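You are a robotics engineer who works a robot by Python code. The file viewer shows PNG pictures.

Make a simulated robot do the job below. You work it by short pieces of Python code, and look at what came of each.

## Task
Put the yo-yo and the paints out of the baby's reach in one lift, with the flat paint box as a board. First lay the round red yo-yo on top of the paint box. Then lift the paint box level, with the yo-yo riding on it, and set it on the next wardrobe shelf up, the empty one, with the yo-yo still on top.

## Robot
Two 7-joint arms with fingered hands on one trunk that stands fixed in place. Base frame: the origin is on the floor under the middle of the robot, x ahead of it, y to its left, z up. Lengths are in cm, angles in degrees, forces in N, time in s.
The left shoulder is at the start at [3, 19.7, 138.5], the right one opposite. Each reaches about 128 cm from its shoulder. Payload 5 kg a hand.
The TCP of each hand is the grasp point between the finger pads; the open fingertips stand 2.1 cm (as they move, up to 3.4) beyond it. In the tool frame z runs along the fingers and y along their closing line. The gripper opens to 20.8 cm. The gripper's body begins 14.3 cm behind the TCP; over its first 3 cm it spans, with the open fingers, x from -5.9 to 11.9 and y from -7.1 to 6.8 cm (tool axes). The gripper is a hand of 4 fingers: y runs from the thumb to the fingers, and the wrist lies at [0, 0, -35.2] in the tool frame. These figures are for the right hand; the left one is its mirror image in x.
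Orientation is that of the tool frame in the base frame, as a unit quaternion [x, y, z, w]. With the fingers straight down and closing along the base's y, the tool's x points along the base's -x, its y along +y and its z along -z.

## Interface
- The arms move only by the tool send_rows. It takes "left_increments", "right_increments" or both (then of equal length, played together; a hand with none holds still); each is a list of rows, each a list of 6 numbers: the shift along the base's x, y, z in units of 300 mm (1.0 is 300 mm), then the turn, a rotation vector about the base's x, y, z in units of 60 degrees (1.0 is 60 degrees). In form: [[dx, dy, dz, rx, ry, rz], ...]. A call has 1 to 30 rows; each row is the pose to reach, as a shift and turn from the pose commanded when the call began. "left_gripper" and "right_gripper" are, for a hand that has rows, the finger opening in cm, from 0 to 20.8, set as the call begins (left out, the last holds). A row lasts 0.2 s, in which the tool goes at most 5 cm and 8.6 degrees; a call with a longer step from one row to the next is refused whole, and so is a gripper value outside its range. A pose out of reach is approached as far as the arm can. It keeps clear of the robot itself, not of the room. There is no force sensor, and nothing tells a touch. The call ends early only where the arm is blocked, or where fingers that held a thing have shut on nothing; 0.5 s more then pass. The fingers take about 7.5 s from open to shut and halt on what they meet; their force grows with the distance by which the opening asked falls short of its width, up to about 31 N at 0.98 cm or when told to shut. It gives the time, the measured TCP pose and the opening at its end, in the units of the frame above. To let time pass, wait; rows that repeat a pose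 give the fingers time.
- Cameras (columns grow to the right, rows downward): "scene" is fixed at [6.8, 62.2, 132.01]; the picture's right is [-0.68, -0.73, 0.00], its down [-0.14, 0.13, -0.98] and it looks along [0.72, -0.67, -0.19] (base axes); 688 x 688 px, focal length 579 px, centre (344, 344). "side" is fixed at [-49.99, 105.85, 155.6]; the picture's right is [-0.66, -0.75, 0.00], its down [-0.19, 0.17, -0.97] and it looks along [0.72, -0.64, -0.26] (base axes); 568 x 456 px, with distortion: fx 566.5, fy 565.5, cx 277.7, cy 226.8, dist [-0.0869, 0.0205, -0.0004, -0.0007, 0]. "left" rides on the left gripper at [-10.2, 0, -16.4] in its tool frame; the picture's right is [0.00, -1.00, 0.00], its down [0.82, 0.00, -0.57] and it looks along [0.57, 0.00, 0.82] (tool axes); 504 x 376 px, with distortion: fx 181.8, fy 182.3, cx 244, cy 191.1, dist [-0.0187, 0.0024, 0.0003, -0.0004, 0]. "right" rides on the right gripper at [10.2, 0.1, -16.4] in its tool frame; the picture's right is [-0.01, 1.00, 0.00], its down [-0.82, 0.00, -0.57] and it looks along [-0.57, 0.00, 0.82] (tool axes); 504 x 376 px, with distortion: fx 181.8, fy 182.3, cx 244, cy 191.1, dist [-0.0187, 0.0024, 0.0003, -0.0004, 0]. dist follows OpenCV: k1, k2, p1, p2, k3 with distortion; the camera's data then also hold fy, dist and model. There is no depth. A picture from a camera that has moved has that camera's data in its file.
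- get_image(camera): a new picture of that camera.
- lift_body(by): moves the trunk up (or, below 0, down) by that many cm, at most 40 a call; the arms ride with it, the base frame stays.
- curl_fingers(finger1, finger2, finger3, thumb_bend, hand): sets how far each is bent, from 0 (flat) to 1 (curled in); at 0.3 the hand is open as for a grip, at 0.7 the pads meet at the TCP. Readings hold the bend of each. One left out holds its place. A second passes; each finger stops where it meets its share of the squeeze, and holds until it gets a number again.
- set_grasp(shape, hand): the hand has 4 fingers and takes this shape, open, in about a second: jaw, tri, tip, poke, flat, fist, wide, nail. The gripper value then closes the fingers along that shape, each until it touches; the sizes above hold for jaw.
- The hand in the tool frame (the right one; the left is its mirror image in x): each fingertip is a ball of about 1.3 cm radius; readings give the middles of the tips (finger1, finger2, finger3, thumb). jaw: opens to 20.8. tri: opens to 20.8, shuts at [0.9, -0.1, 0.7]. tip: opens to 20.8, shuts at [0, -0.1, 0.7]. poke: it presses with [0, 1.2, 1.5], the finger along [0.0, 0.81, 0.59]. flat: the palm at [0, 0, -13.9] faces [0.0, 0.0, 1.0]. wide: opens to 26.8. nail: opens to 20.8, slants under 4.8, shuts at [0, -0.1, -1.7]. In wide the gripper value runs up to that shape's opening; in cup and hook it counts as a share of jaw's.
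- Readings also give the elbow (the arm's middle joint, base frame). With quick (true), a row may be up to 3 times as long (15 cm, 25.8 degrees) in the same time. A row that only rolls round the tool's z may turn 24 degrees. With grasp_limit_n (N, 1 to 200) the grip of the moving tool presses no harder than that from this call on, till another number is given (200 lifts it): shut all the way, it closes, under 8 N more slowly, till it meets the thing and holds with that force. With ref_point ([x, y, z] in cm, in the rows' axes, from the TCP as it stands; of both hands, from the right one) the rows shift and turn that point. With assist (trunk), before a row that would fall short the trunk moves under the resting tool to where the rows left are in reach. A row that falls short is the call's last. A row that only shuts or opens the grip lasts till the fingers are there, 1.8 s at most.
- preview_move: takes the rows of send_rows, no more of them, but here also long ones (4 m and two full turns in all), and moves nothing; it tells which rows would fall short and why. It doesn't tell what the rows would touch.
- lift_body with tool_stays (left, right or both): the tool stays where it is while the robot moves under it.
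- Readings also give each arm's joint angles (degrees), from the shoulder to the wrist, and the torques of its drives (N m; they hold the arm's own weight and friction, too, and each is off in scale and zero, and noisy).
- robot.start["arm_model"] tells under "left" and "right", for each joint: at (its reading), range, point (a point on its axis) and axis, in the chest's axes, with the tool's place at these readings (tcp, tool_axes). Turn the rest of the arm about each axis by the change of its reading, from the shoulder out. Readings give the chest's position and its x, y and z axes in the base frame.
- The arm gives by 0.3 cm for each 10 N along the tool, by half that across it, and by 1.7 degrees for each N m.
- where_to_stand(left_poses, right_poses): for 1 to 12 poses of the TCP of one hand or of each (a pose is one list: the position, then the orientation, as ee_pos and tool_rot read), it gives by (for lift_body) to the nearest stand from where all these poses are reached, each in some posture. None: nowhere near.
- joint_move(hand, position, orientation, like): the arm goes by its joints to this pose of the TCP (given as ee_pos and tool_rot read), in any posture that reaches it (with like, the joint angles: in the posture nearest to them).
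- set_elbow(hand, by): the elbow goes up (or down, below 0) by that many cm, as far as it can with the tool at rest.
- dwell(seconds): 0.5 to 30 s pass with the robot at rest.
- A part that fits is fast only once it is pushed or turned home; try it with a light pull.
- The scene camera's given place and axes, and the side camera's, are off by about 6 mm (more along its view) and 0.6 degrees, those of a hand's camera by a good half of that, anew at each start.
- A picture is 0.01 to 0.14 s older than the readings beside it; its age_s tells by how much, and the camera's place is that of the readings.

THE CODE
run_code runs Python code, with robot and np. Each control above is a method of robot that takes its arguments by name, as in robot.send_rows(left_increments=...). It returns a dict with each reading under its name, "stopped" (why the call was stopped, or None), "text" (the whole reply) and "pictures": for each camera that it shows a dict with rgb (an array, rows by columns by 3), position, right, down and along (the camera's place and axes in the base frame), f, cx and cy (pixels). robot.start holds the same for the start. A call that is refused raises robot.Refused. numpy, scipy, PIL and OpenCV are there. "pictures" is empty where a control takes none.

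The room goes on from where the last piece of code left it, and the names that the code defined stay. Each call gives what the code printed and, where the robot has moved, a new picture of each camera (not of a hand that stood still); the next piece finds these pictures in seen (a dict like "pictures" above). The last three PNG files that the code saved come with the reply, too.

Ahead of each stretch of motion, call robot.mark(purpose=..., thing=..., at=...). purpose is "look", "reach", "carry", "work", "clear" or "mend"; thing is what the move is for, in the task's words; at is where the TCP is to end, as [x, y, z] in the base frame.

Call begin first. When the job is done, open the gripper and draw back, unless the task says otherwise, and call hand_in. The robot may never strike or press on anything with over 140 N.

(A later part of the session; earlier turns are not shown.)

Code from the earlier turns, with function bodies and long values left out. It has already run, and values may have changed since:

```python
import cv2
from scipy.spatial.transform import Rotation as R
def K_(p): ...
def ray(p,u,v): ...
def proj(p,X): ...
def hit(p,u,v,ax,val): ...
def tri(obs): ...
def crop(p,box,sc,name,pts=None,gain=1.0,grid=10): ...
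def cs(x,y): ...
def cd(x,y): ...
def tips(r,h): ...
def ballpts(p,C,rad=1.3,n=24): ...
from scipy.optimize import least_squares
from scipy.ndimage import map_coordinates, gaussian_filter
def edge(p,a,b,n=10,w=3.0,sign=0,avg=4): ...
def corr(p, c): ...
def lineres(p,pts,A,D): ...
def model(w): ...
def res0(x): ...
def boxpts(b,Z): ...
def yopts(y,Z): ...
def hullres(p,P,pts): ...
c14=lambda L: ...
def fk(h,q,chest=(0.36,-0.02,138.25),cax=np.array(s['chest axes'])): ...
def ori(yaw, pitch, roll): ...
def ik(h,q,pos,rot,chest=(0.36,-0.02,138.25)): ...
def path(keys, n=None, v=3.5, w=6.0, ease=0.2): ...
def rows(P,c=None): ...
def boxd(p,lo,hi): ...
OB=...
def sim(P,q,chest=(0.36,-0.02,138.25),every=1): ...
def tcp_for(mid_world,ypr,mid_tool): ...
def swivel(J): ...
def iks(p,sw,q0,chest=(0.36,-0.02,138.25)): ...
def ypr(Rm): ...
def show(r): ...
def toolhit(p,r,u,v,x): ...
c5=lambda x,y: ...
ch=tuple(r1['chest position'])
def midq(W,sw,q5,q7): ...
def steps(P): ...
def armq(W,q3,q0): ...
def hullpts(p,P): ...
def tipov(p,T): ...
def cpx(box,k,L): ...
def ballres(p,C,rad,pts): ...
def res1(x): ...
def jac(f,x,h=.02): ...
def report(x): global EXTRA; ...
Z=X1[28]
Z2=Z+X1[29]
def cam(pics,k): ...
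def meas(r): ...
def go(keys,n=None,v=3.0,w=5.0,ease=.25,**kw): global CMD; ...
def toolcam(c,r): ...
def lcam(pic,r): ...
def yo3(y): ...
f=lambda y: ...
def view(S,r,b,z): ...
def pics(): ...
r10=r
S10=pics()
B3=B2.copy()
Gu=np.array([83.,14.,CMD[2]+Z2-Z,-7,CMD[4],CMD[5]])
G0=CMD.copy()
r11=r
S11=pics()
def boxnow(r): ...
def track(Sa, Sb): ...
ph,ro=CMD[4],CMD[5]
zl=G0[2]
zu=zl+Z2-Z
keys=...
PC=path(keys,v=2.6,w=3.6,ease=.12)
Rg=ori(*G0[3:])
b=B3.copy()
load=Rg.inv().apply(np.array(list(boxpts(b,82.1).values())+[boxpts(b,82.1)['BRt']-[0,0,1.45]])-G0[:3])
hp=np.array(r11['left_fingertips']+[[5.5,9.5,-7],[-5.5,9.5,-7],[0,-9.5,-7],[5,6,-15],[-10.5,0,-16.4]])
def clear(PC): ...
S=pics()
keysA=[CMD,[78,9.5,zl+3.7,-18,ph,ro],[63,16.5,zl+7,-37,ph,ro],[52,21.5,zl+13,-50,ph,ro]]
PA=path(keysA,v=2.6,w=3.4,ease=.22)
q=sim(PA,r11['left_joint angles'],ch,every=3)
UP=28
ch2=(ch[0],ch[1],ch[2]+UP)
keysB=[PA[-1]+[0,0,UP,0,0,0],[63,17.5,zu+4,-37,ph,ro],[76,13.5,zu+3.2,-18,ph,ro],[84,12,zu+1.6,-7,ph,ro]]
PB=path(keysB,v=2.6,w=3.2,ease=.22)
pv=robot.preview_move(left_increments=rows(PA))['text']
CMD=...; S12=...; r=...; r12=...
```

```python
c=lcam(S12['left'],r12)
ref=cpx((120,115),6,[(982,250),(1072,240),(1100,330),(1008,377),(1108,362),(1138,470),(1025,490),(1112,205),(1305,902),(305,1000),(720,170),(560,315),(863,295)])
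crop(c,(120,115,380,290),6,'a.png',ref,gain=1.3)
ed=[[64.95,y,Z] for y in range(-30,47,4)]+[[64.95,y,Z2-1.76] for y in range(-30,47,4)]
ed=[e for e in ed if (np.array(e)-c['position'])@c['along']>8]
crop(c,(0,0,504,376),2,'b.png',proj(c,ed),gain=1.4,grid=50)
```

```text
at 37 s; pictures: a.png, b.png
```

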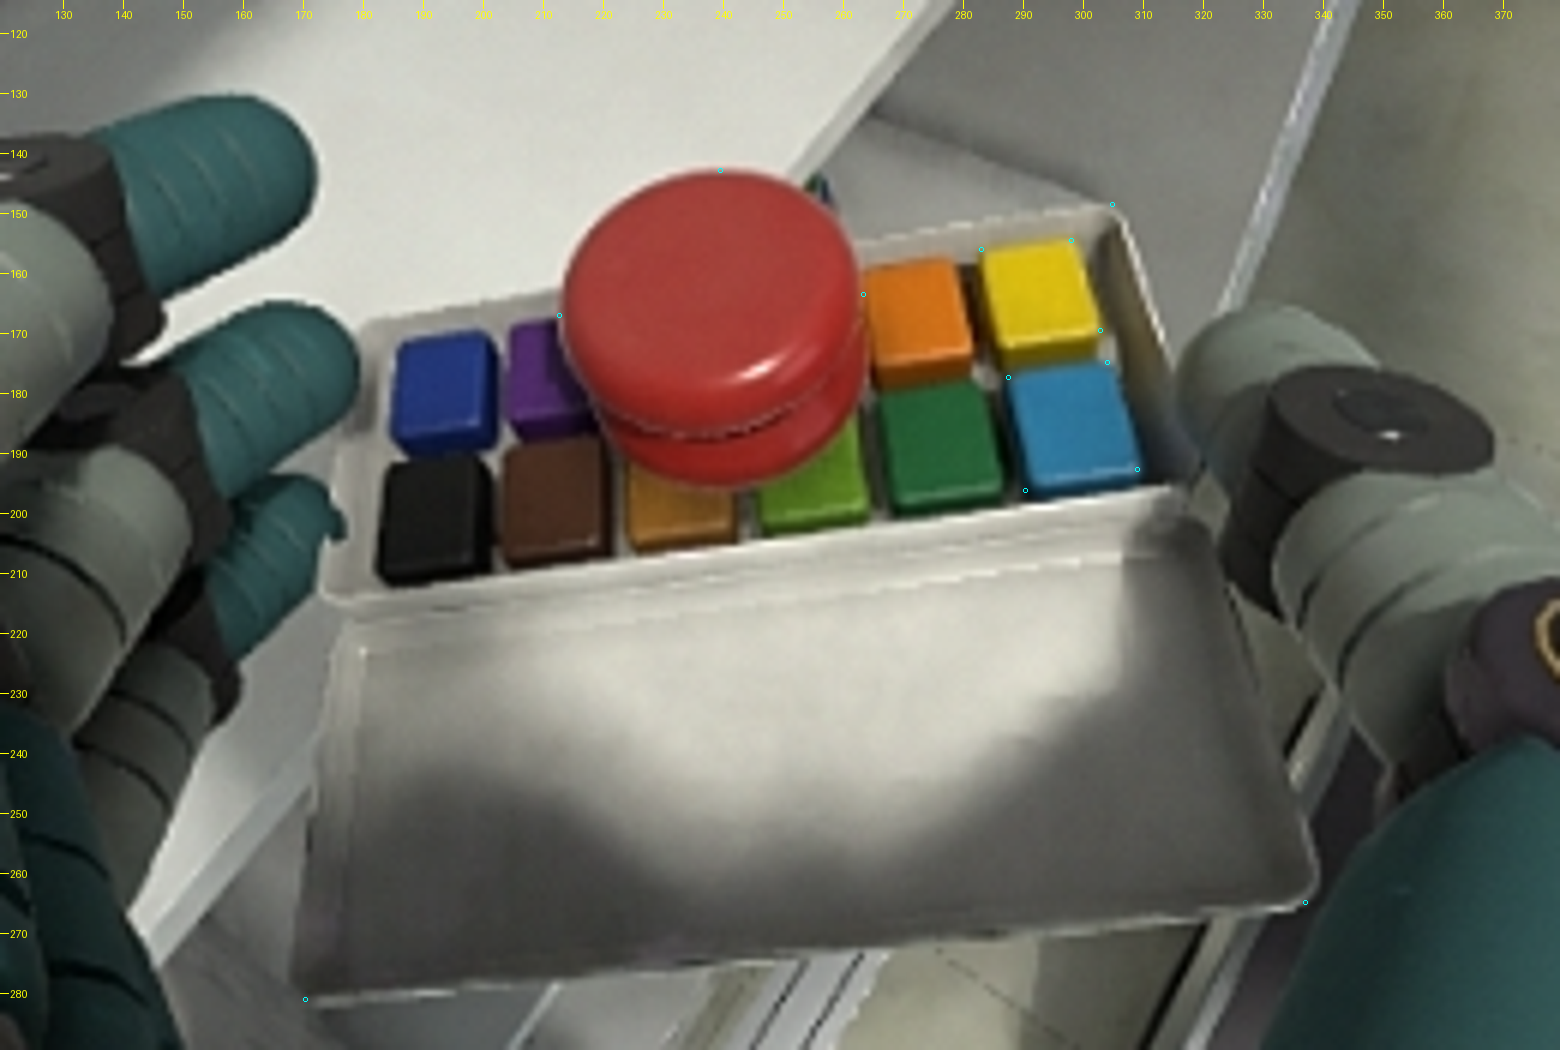

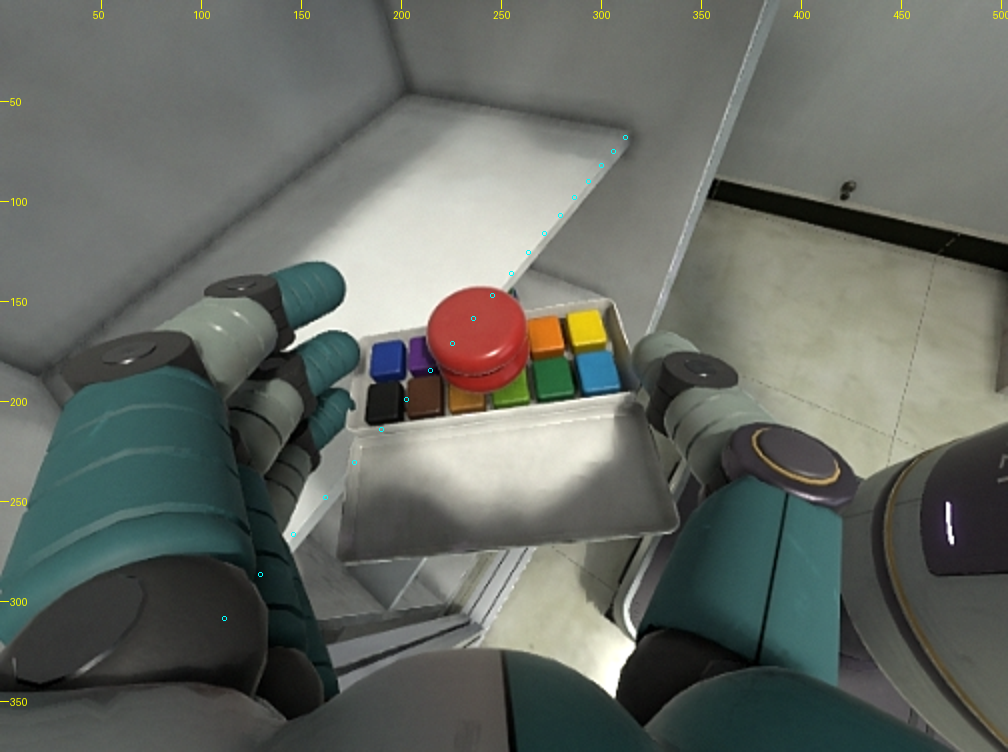

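```python
r=show(robot.lift_body(by=UP));CMD=CMD+[0,0,UP,0,0,0];e=meas(r)-CMD;print(e)
def redc(p):
    a=p['rgb'].astype(float)[120:215,195:280];m=(a[...,0]>1.7*a[...,1])&(a[...,0]>1.7*a[...,2])&(np.abs(a[...,1]-a[...,2])<12)&(a[...,0]>30)
    v,u=np.nonzero(m);return np.array([u.mean()+195,v.mean()+120,len(u)])
p=robot.get_image(camera='left')['pictures']['left'];print(redc(p),redc(S12['left']))
if r['stopped'] is None and np.abs(e).max()<1 and np.abs(redc(p)-redc(S12['left']))[:2].max()<4:
    r=show(robot.send_rows(left_increments=rows(PB)));CMD=PB[-1].copy();print(meas(r)-CMD)
r13=r;S13=pics();track(S10,S13)
c=lcam(S13['left'],r13);crop(c,(120,115,380,290),5,'a.png',ref,gain=1.5)
c=cam(S13,'scene');bp=np.array(list(boxpts(*boxnow(r)).values()));u,v=proj(c,bp).mean(0).astype(int);crop(c,(u-100,v-80,u+100,v+50),7,'b.png',proj(c,bp),gain=2)
c=cam(S13,'right');crop(c,(170,130,420,320),5,'c.png',proj(c,bp),gain=1.5)
```

```text
stopped None t 40.8
  left_ee_pos [52.05, 21.44, 126.37]
  left_tool_rot [0.427, 0.727, -0.183, 0.506]
  left_opening 14.28
  left_bend [0.44, 0.44, 0.41, 0.41]
  left_fingertips [[-3.69, 8.01, 0.84], [0.01, 7.98, 0.88], [3.72, 8.94, 0.78], [-0.06, -9.59, 0.58]]
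  left_joint angles [60.9, 16.5, 20.5, 141.4, -104.9, -46.4, 94.3]
  left_joint torques [-7.56, -28.12, 8.39, -4.9, 0.92, -5.12, -0.18]
  left_elbow [12.77, 48.64, 181.85]
  right_ee_pos [45.63, -18.71, 148.62]
  chest position [0.31, 0.2, 144.41]
  ypr [-50.31  24.91  10.54]
[ 0.05 -0.06 -0.04 -0.31 -0.04 -0.29]
[ 238.86  169.04 2052.  ] [ 238.84  169.15 2048.  ]
stopped None t 45.4
  left_ee_pos [84.15, 11.92, 123.88]
  left_tool_rot [0.13, 0.833, 0.016, 0.537]
  left_opening 14.28
  left_bend [0.44, 0.44, 0.41, 0.41]
  left_fingertips [[-3.69, 8.01, 0.84], [0.01, 7.98, 0.88], [3.72, 8.94, 0.78], [-0.06, -9.59, 0.58]]
  left_joint angles [12.7, 39.4, 17.1, 126.2, 9.5, -49.9, 42.6]
  left_joint torques [-15.58, -41.19, 13.88, -11.05, -2.65, -4.4, -0.22]
  left_elbow [35.98, 37.12, 174.61]
  right_ee_pos [45.66, -18.98, 148.84]
  chest position [0.44, -0.09, 144.27]
  ypr [-7.16 24.99 10.58]
[ 0.15 -0.08 -0.14 -0.16  0.03 -0.26]
box in hand: shift [-0.17 -0.39 -0.  ] turn [-1.76 -0.5  -1.23] res 0.7151914224532447 px 3.1008987
at 45 s; pictures: scene, right, left, side, a.png, b.png, c.png
```

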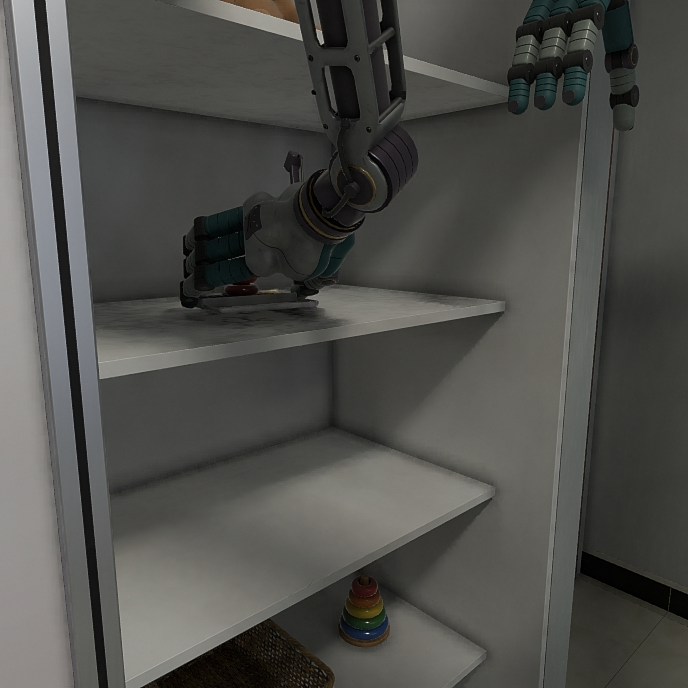

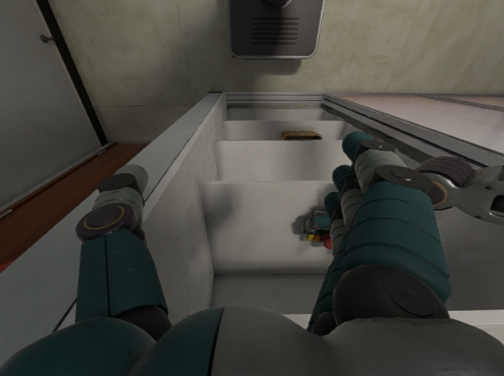

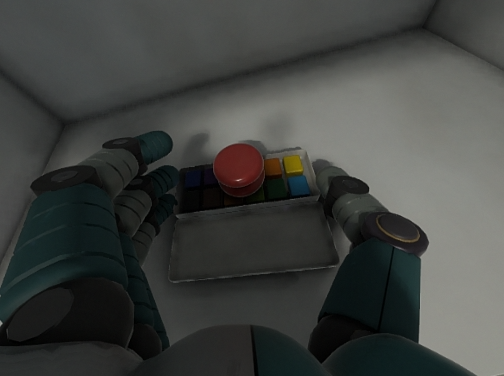

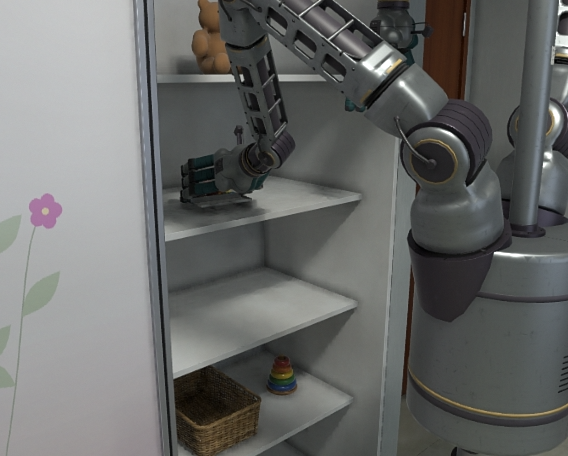

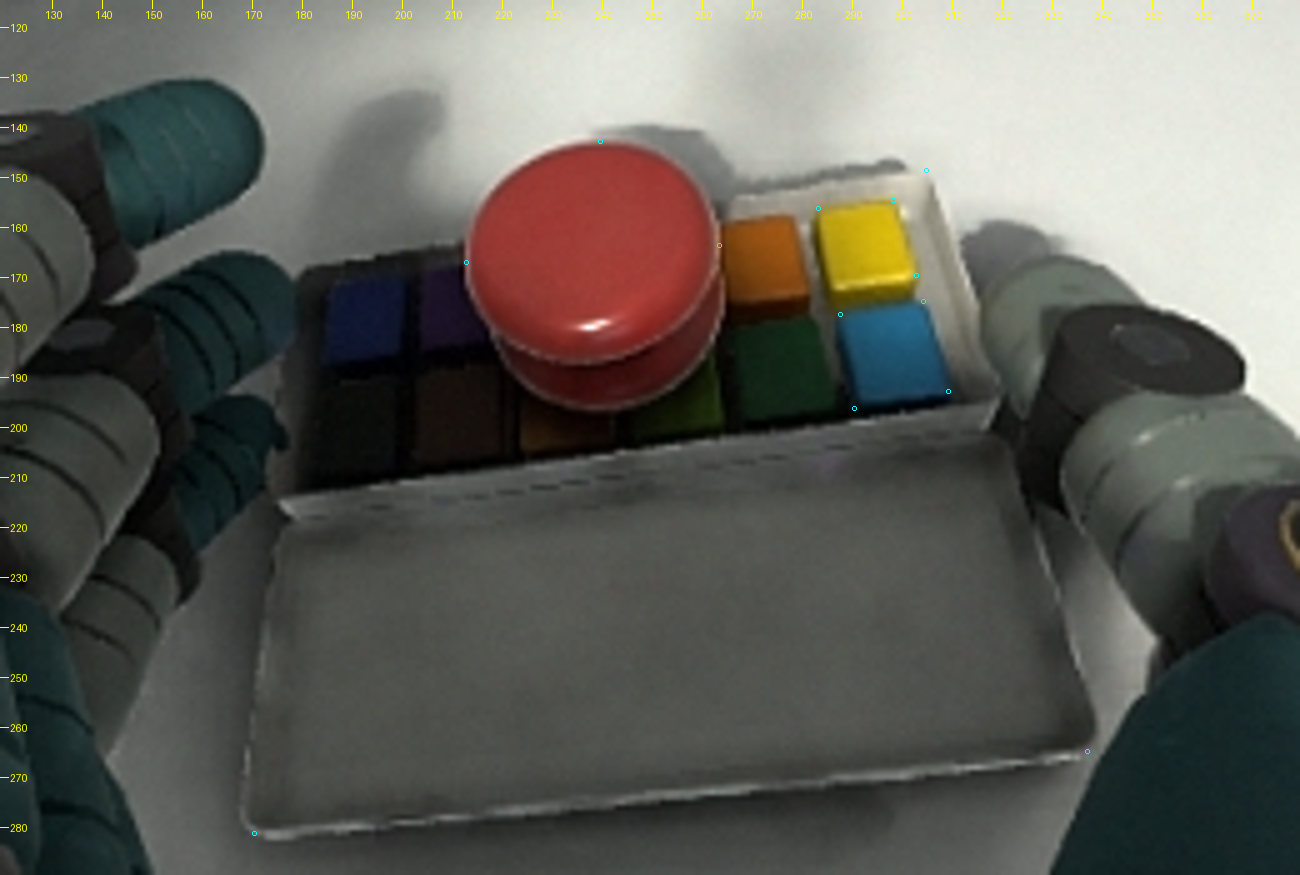

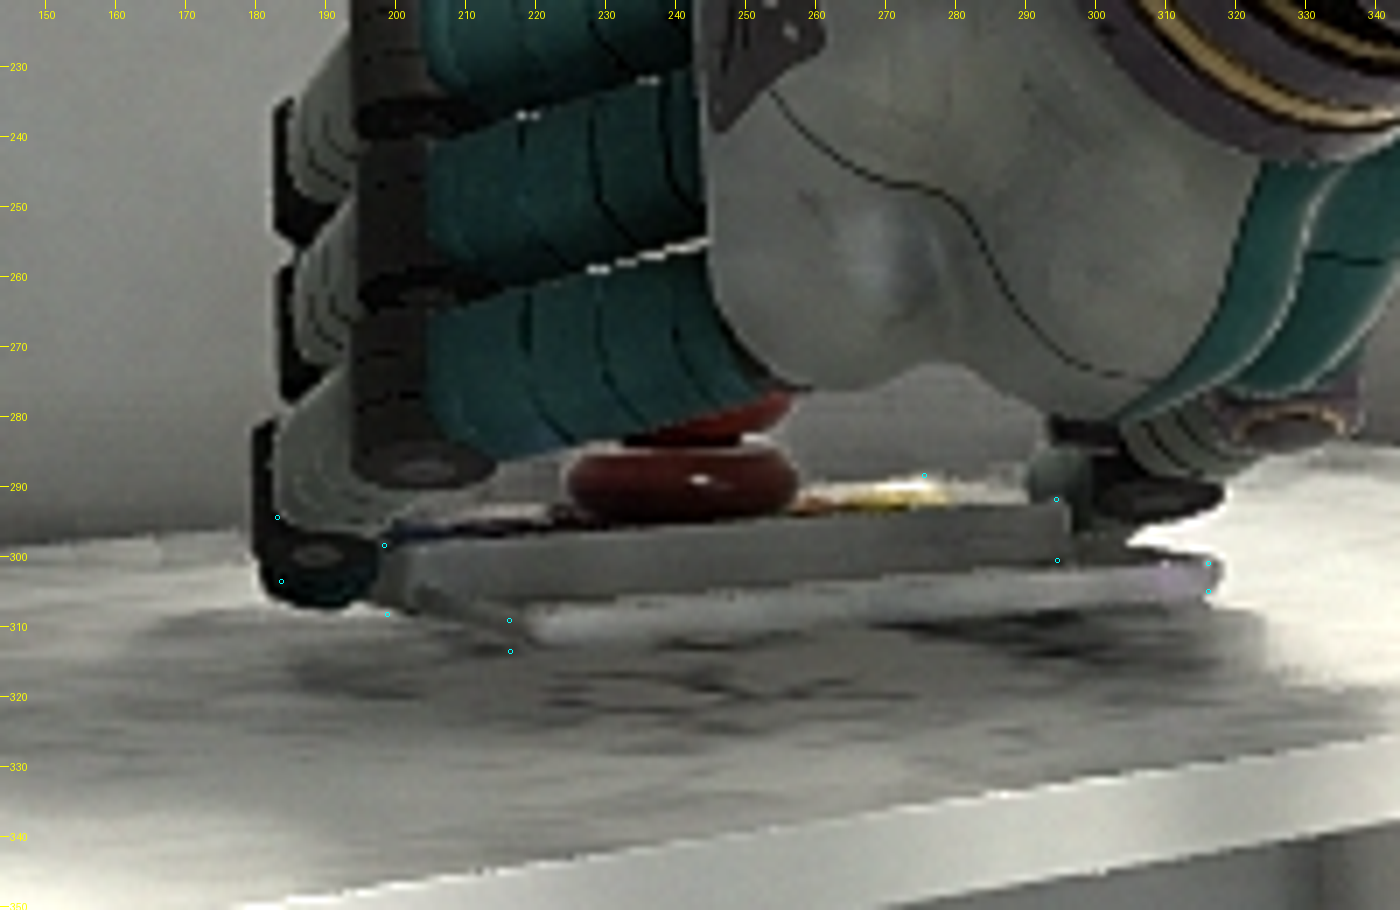

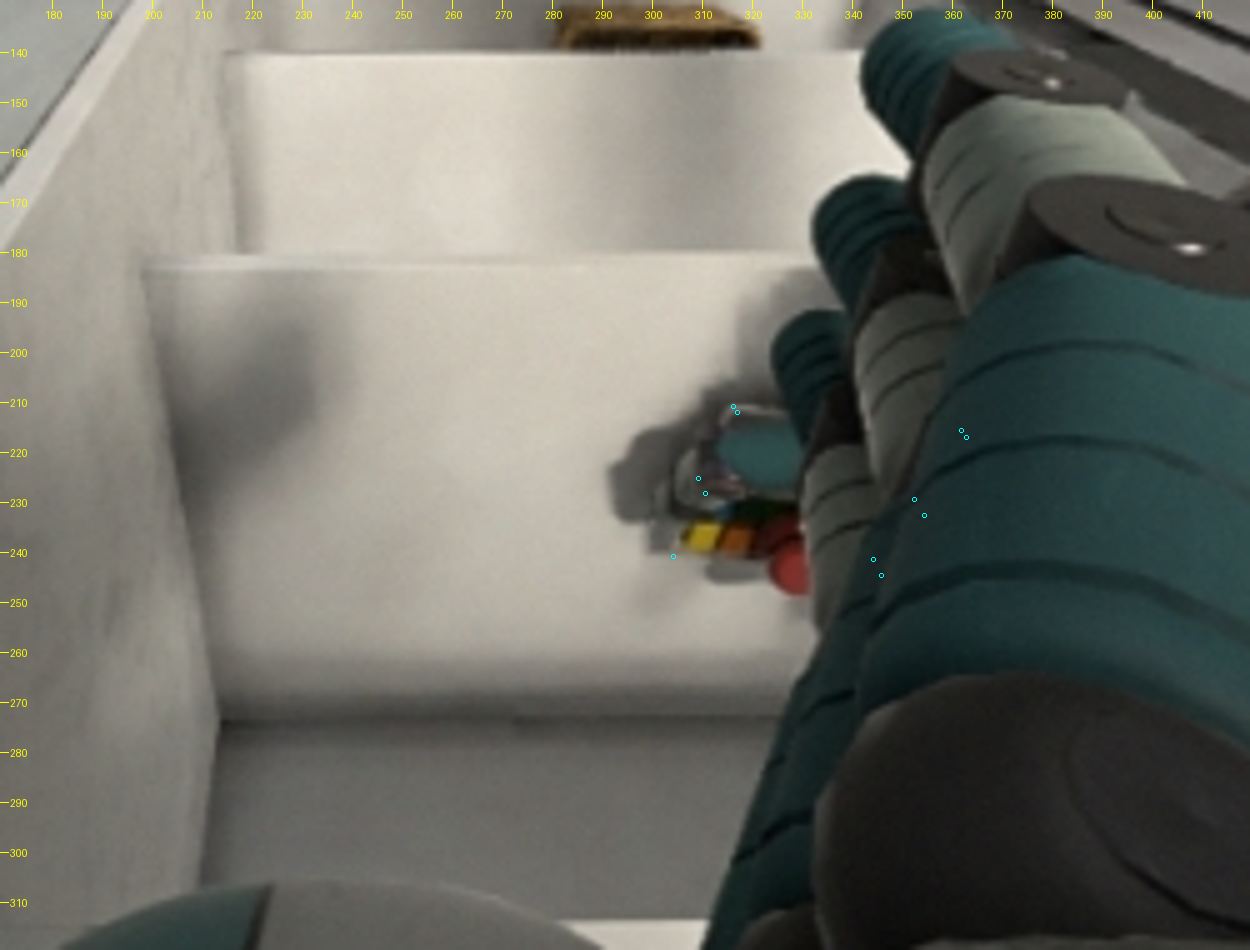

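```python
r=go([CMD+[0.3,0,-1.5,0,0,0]],n=6,ease=.45)
r14=r;S14=pics()
c=lcam(S14['left'],r14);crop(c,(120,115,380,290),4,'a.png',ref,gain=1.5)
c=cam(S14,'scene');crop(c,(143,220,343,350),7,'b.png',gain=2)
```

```text
stopped None t 46.7
  left_ee_pos [84.37, 12.02, 122.54]
  left_tool_rot [0.129, 0.833, 0.016, 0.538]
  left_opening 14.28
  left_bend [0.44, 0.44, 0.41, 0.41]
  left_fingertips [[-3.69, 8.01, 0.84], [0.01, 7.98, 0.88], [3.72, 8.94, 0.78], [-0.06, -9.59, 0.58]]
  left_joint angles [13.2, 41.1, 16.8, 125.6, 8.4, -50.9, 42.9]
  left_joint torques [-15.67, -41.68, 13.99, -11.04, -2.65, -4.53, -0.2]
  left_elbow [36.88, 37.29, 173.45]
  right_ee_pos [45.65, -18.98, 148.85]
  chest position [0.44, -0.09, 144.27]
  ypr [-7.1  24.88 10.51]
  cmd [ 84.3   12.   122.52  -7.    24.95  10.84] err [ 0.07  0.02  0.02 -0.1  -0.07 -0.33] 6
at 47 s; pictures: scene, left, side, a.png, b.png
```

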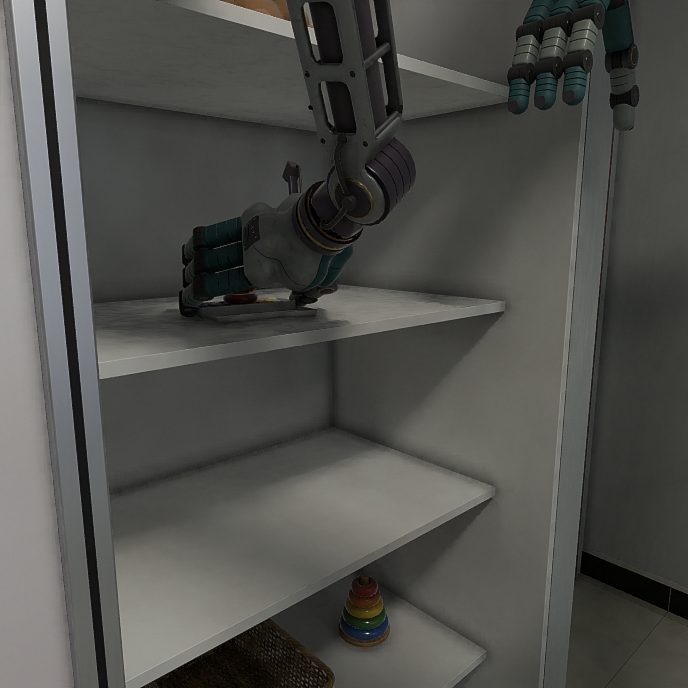

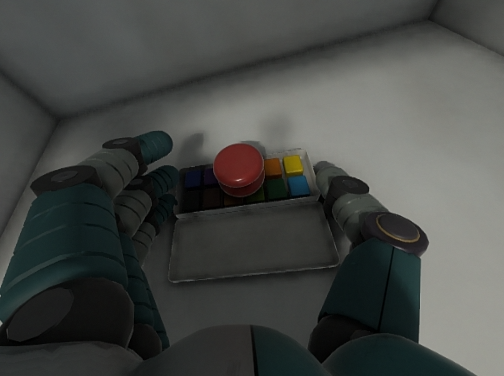

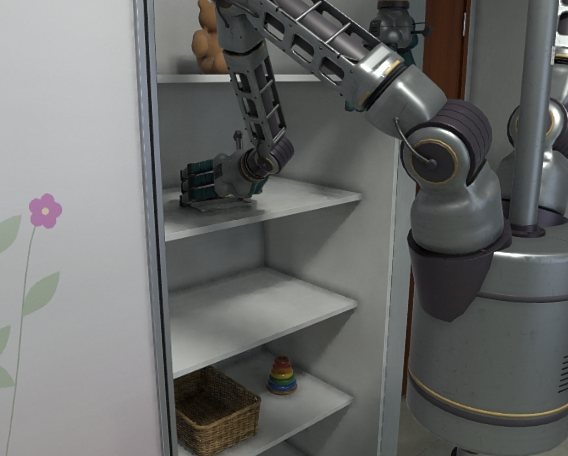

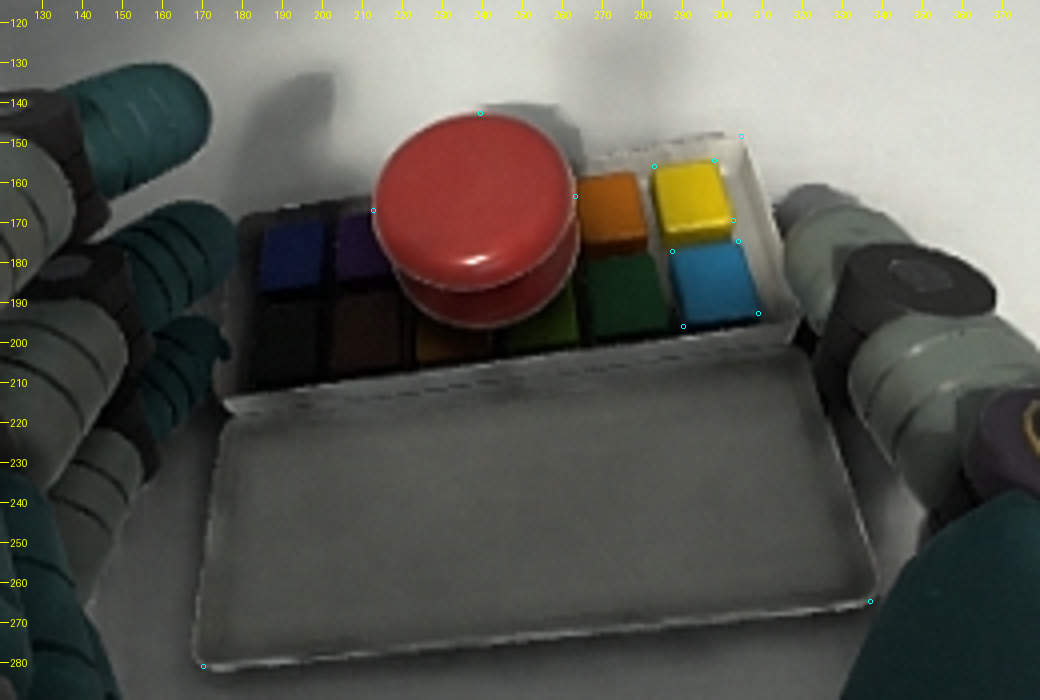

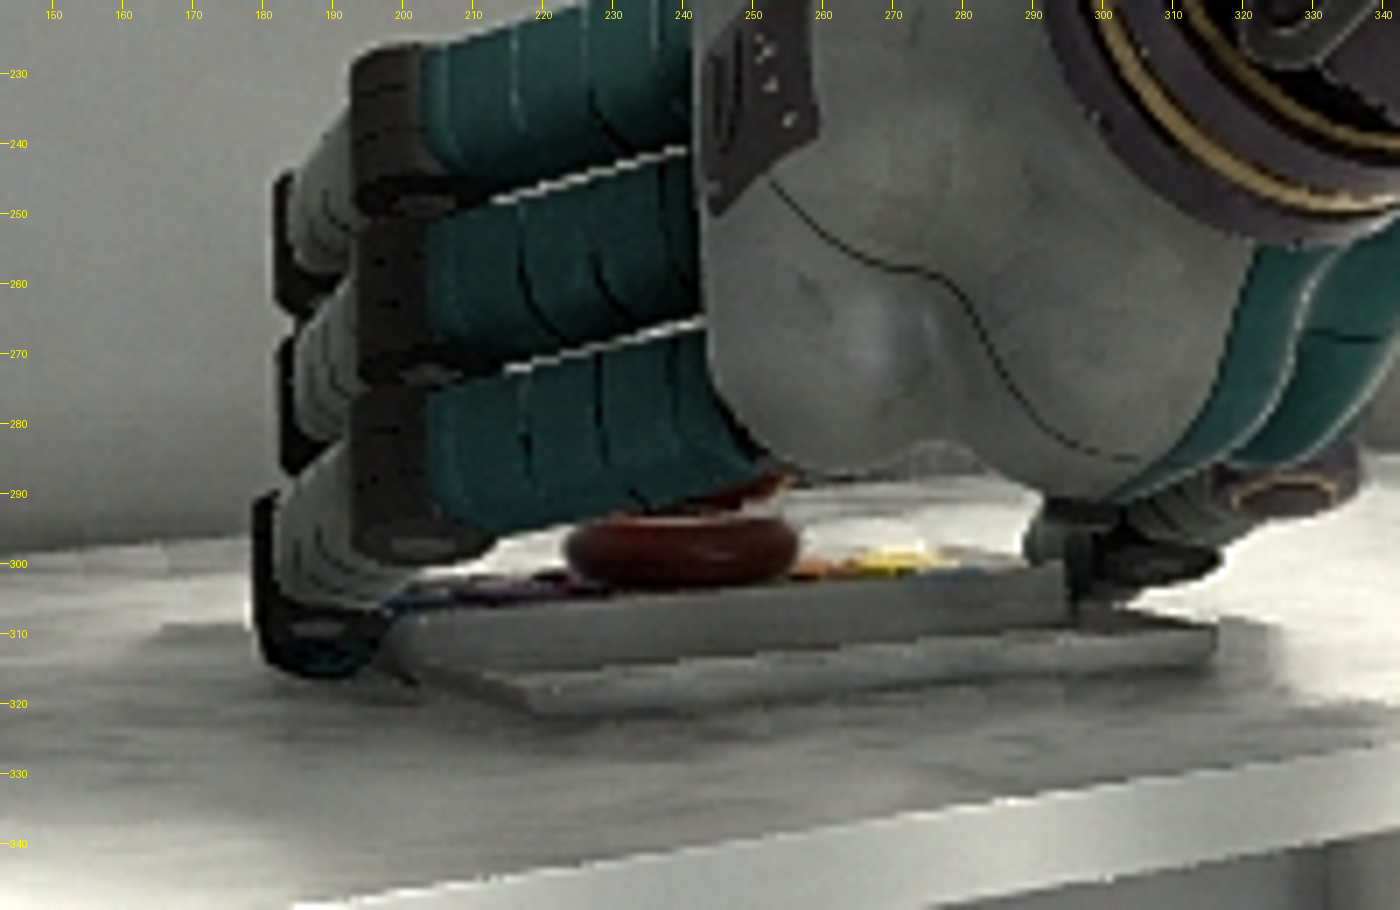

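```python
r=go([CMD+[0,0,-.22,0,0,0]],n=2,ease=0)
r15=r;S15=pics()
c=lcam(S15['left'],r15);crop(c,(120,115,380,290),4,'a.png',ref,gain=1.5)
c=cam(S15,'scene');crop(c,(143,220,343,350),6,'b.png',gain=2)
```

```text
stopped None t 47.3
  left_ee_pos [84.23, 11.8, 122.47]
  left_tool_rot [0.129, 0.833, 0.015, 0.538]
  left_opening 14.31
  left_bend [0.44, 0.44, 0.41, 0.41]
  left_fingertips [[-3.69, 8.01, 0.84], [0.01, 7.98, 0.88], [3.72, 8.94, 0.78], [-0.06, -9.59, 0.58]]
  left_joint angles [13.2, 41.3, 16.8, 125.5, 8.2, -51.0, 43.0]
  left_joint torques [-14.71, -39.65, 12.85, -9.18, -2.19, -3.79, -0.29]
  left_elbow [37.03, 37.66, 173.42]
  right_ee_pos [45.65, -18.99, 148.84]
  chest position [0.43, -0.1, 144.27]
  ypr [-7.21 24.88 10.4 ]
  cmd [ 84.3   12.   122.3   -7.    24.95  10.84] err [-0.07 -0.2   0.17 -0.21 -0.07 -0.44] 2
at 47 s; pictures: scene, side, a.png, b.png
```

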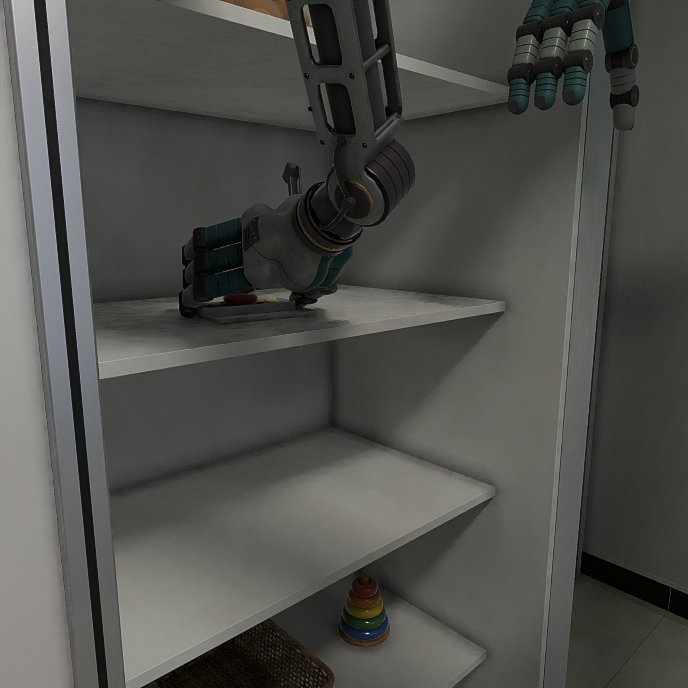

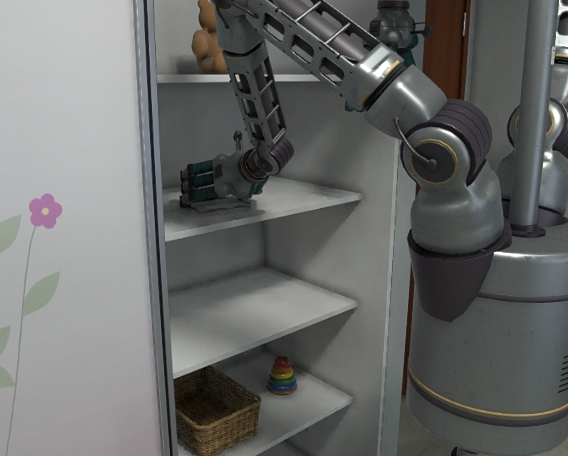

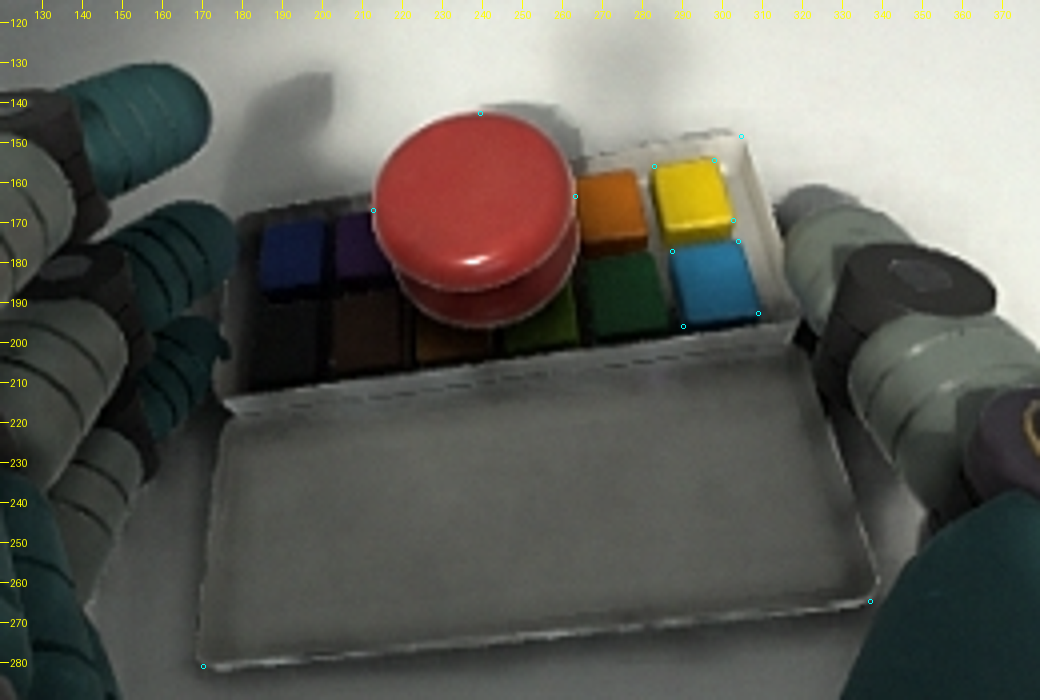

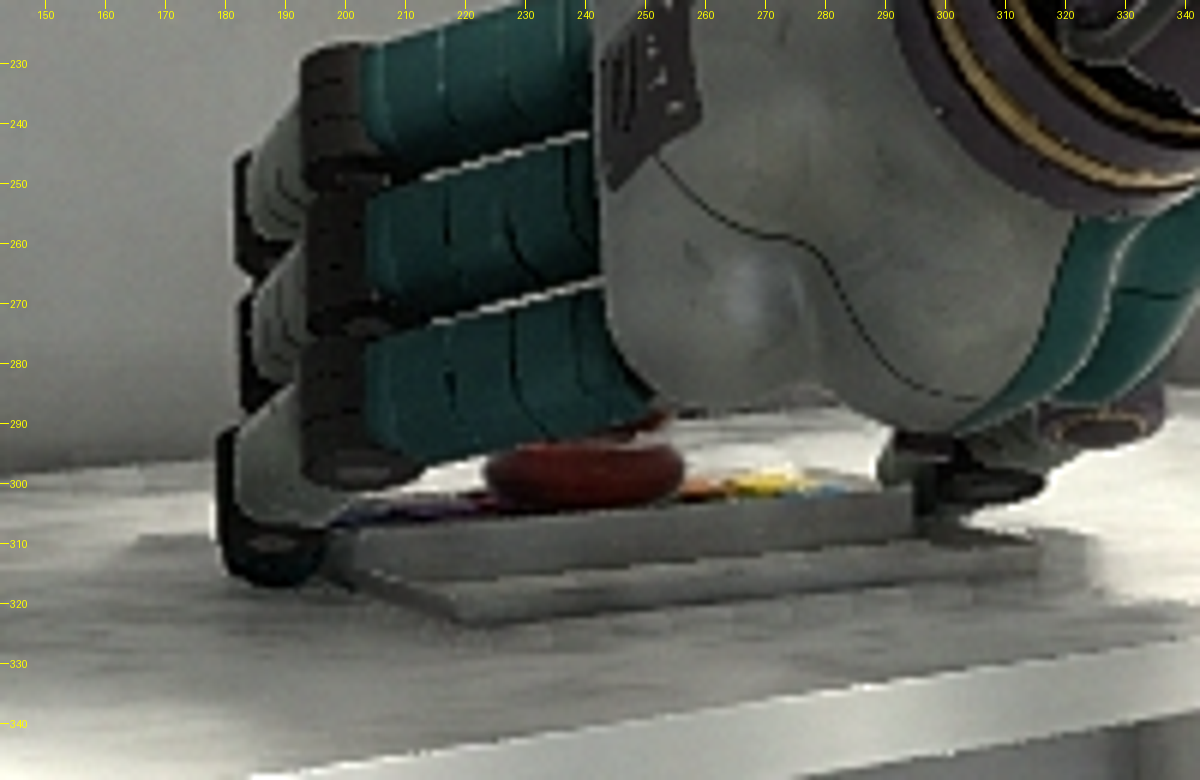

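```python
END=np.array([57,20,zu+8,-44,ph,ro])
robot.mark(purpose='clear',thing='the paint box',at=[float(v) for v in END[:3].round(1)])
P=np.array([CMD+[0,0,d,0,0,0] for d in (0,.05,.2,.35)])
r=show(robot.send_rows(left_increments=rows(P),left_gripper=18.5));CMD=P[-1].copy()
ft=np.array(r['left_fingertips']);gap=np.linalg.norm(ft[2]-ft[3])-2.8;print('gap',gap)
PD=path([CMD,CMD+[-1.5,.2,3.2,0,0,0],[76,13.3,zu+6.5,-14,ph,ro],[65,17,zu+7.7,-33,ph,ro],END],v=3.2,w=4.5,ease=.25)
sim(PD,r['left_joint angles'],ch2,every=3)
pv=robot.preview_move(left_increments=rows(PD))['text'];print(pv)
if gap>17.6 and ft[2,1]>9.7 and ft[3,1]<-10.2 and 'every row is in reach' in pv:
    r=show(robot.send_rows(left_increments=rows(PD)));CMD=PD[-1].copy()
r16=r;S16=pics()
crop(lcam(S16['left'],r16),(0,0,504,376),3,'a.png',gain=1.5,grid=50)
crop(cam(S16,'scene'),(143,220,343,350),6,'b.png',gain=2)
crop(cam(S16,'right'),(270,180,370,270),8,'c.png',gain=1.5)
```

```text
stopped None t 49.8
  left_ee_pos [84.46, 12.02, 122.71]
  left_tool_rot [0.128, 0.833, 0.016, 0.538]
  left_opening 18.78
  left_bend [0.34, 0.34, 0.34, 0.34]
  left_fingertips [[-3.74, 10.58, 0.92], [0.0, 10.63, 0.83], [3.68, 10.46, 0.77], [0.02, -11.13, 0.61]]
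  left_joint angles [13.2, 41.0, 16.9, 125.5, 8.4, -50.6, 42.9]
  left_joint torques [-15.61, -40.0, 12.27, -10.07, -2.13, -3.93, -0.31]
  left_elbow [36.72, 37.53, 173.53]
  right_ee_pos [45.65, -18.97, 148.85]
  chest position [0.41, -0.09, 144.27]
  ypr [-7.03 24.87 10.44]
gap 19.098614111399836
0 [ 84.  12. 123.  -7.  25.  11.] [ 13.  41.  17. 125.   9. -50.  42.] e0.000 el [ 37.  37. 174.] {'fore': (15.4, 'door'), 'hand': (9.2, 'up'), 'cam': (15.1, 'top'), 'tcp': (3.3, 'up')}
3 [ 80.  13. 128.  -9.  25.  11.] [ 15.  33.  18. 132.   8. -47.  44.] e0.000 el [ 32.  38. 178.] {'fore': (17.4, 'door'), 'hand': (13.8, 'up'), 'cam': (10.5, 'top'), 'tcp': (7.9, 'up')}
6 [ 72.  15. 130. -21.  25.  11.] [ 29.  23.  22. 140. -19. -40.  54.] e0.000 el [ 23.  43. 181.] {'fore': (19.5, 'door'), 'hand': (16.0, 'up'), 'cam': (9.5, 'top'), 'tcp': (9.7, 'up')}
9 [ 64.  17. 130. -35.  25.  11.] [ 50.  17.  30. 142. -62. -35.  78.] e0.000 el [ 16.  47. 182.] {'fore': (17.1, 'door'), 'hand': (15.4, 'door'), 'cam': (13.6, 'top'), 'tcp': (10.3, 'up')}
12 [ 57.  20. 130. -43.  25.  11.] [ 60.  13.  29. 142. -91. -40.  95.] e0.000 el [ 12.  46. 183.] {'fore': (18.4, 'door'), 'hand': (14.2, 'door'), 'cam': (18.3, 'top'), 'tcp': (12.2, 'up')}
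13 [ 57.  20. 130. -44.  25.  11.] [ 60.  13.  28. 142. -93. -41.  96.] e0.000 el [ 12.  46. 184.] {'fore': (18.6, 'door'), 'hand': (14.1, 'door'), 'cam': (18.5, 'door'), 'tcp': (12.5, 'up')}
every row is in reach
left fingertips at the last pose, as now bent (base frame): [[66.1, 24.6, 135.1], [65.5, 26.2, 131.8], [64.7, 27.8, 128.6], [49.2, 12.3, 128.3]]
stopped None t 53.7
  left_ee_pos [56.97, 19.87, 130.47]
  left_tool_rot [0.389, 0.747, -0.155, 0.517]
  left_opening 18.6
  left_bend [0.34, 0.34, 0.34, 0.34]
  left_fingertips [[-3.74, 10.58, 0.92], [0.01, 10.48, 0.92], [3.68, 10.46, 0.77], [0.03, -10.76, 0.6]]
  left_joint angles [58.0, 12.2, 25.9, 142.2, -92.8, -42.3, 95.9]
  left_joint torques [-8.46, -27.03, 8.55, -7.46, 0.95, -4.5, -0.3]
  left_elbow [11.79, 45.7, 183.82]
  right_ee_pos [45.61, -18.8, 148.75]
  chest position [0.37, 0.04, 144.19]
  ypr [-44.2   24.69  10.82]
at 54 s; pictures: scene, left, side, a.png, b.png, c.png
```

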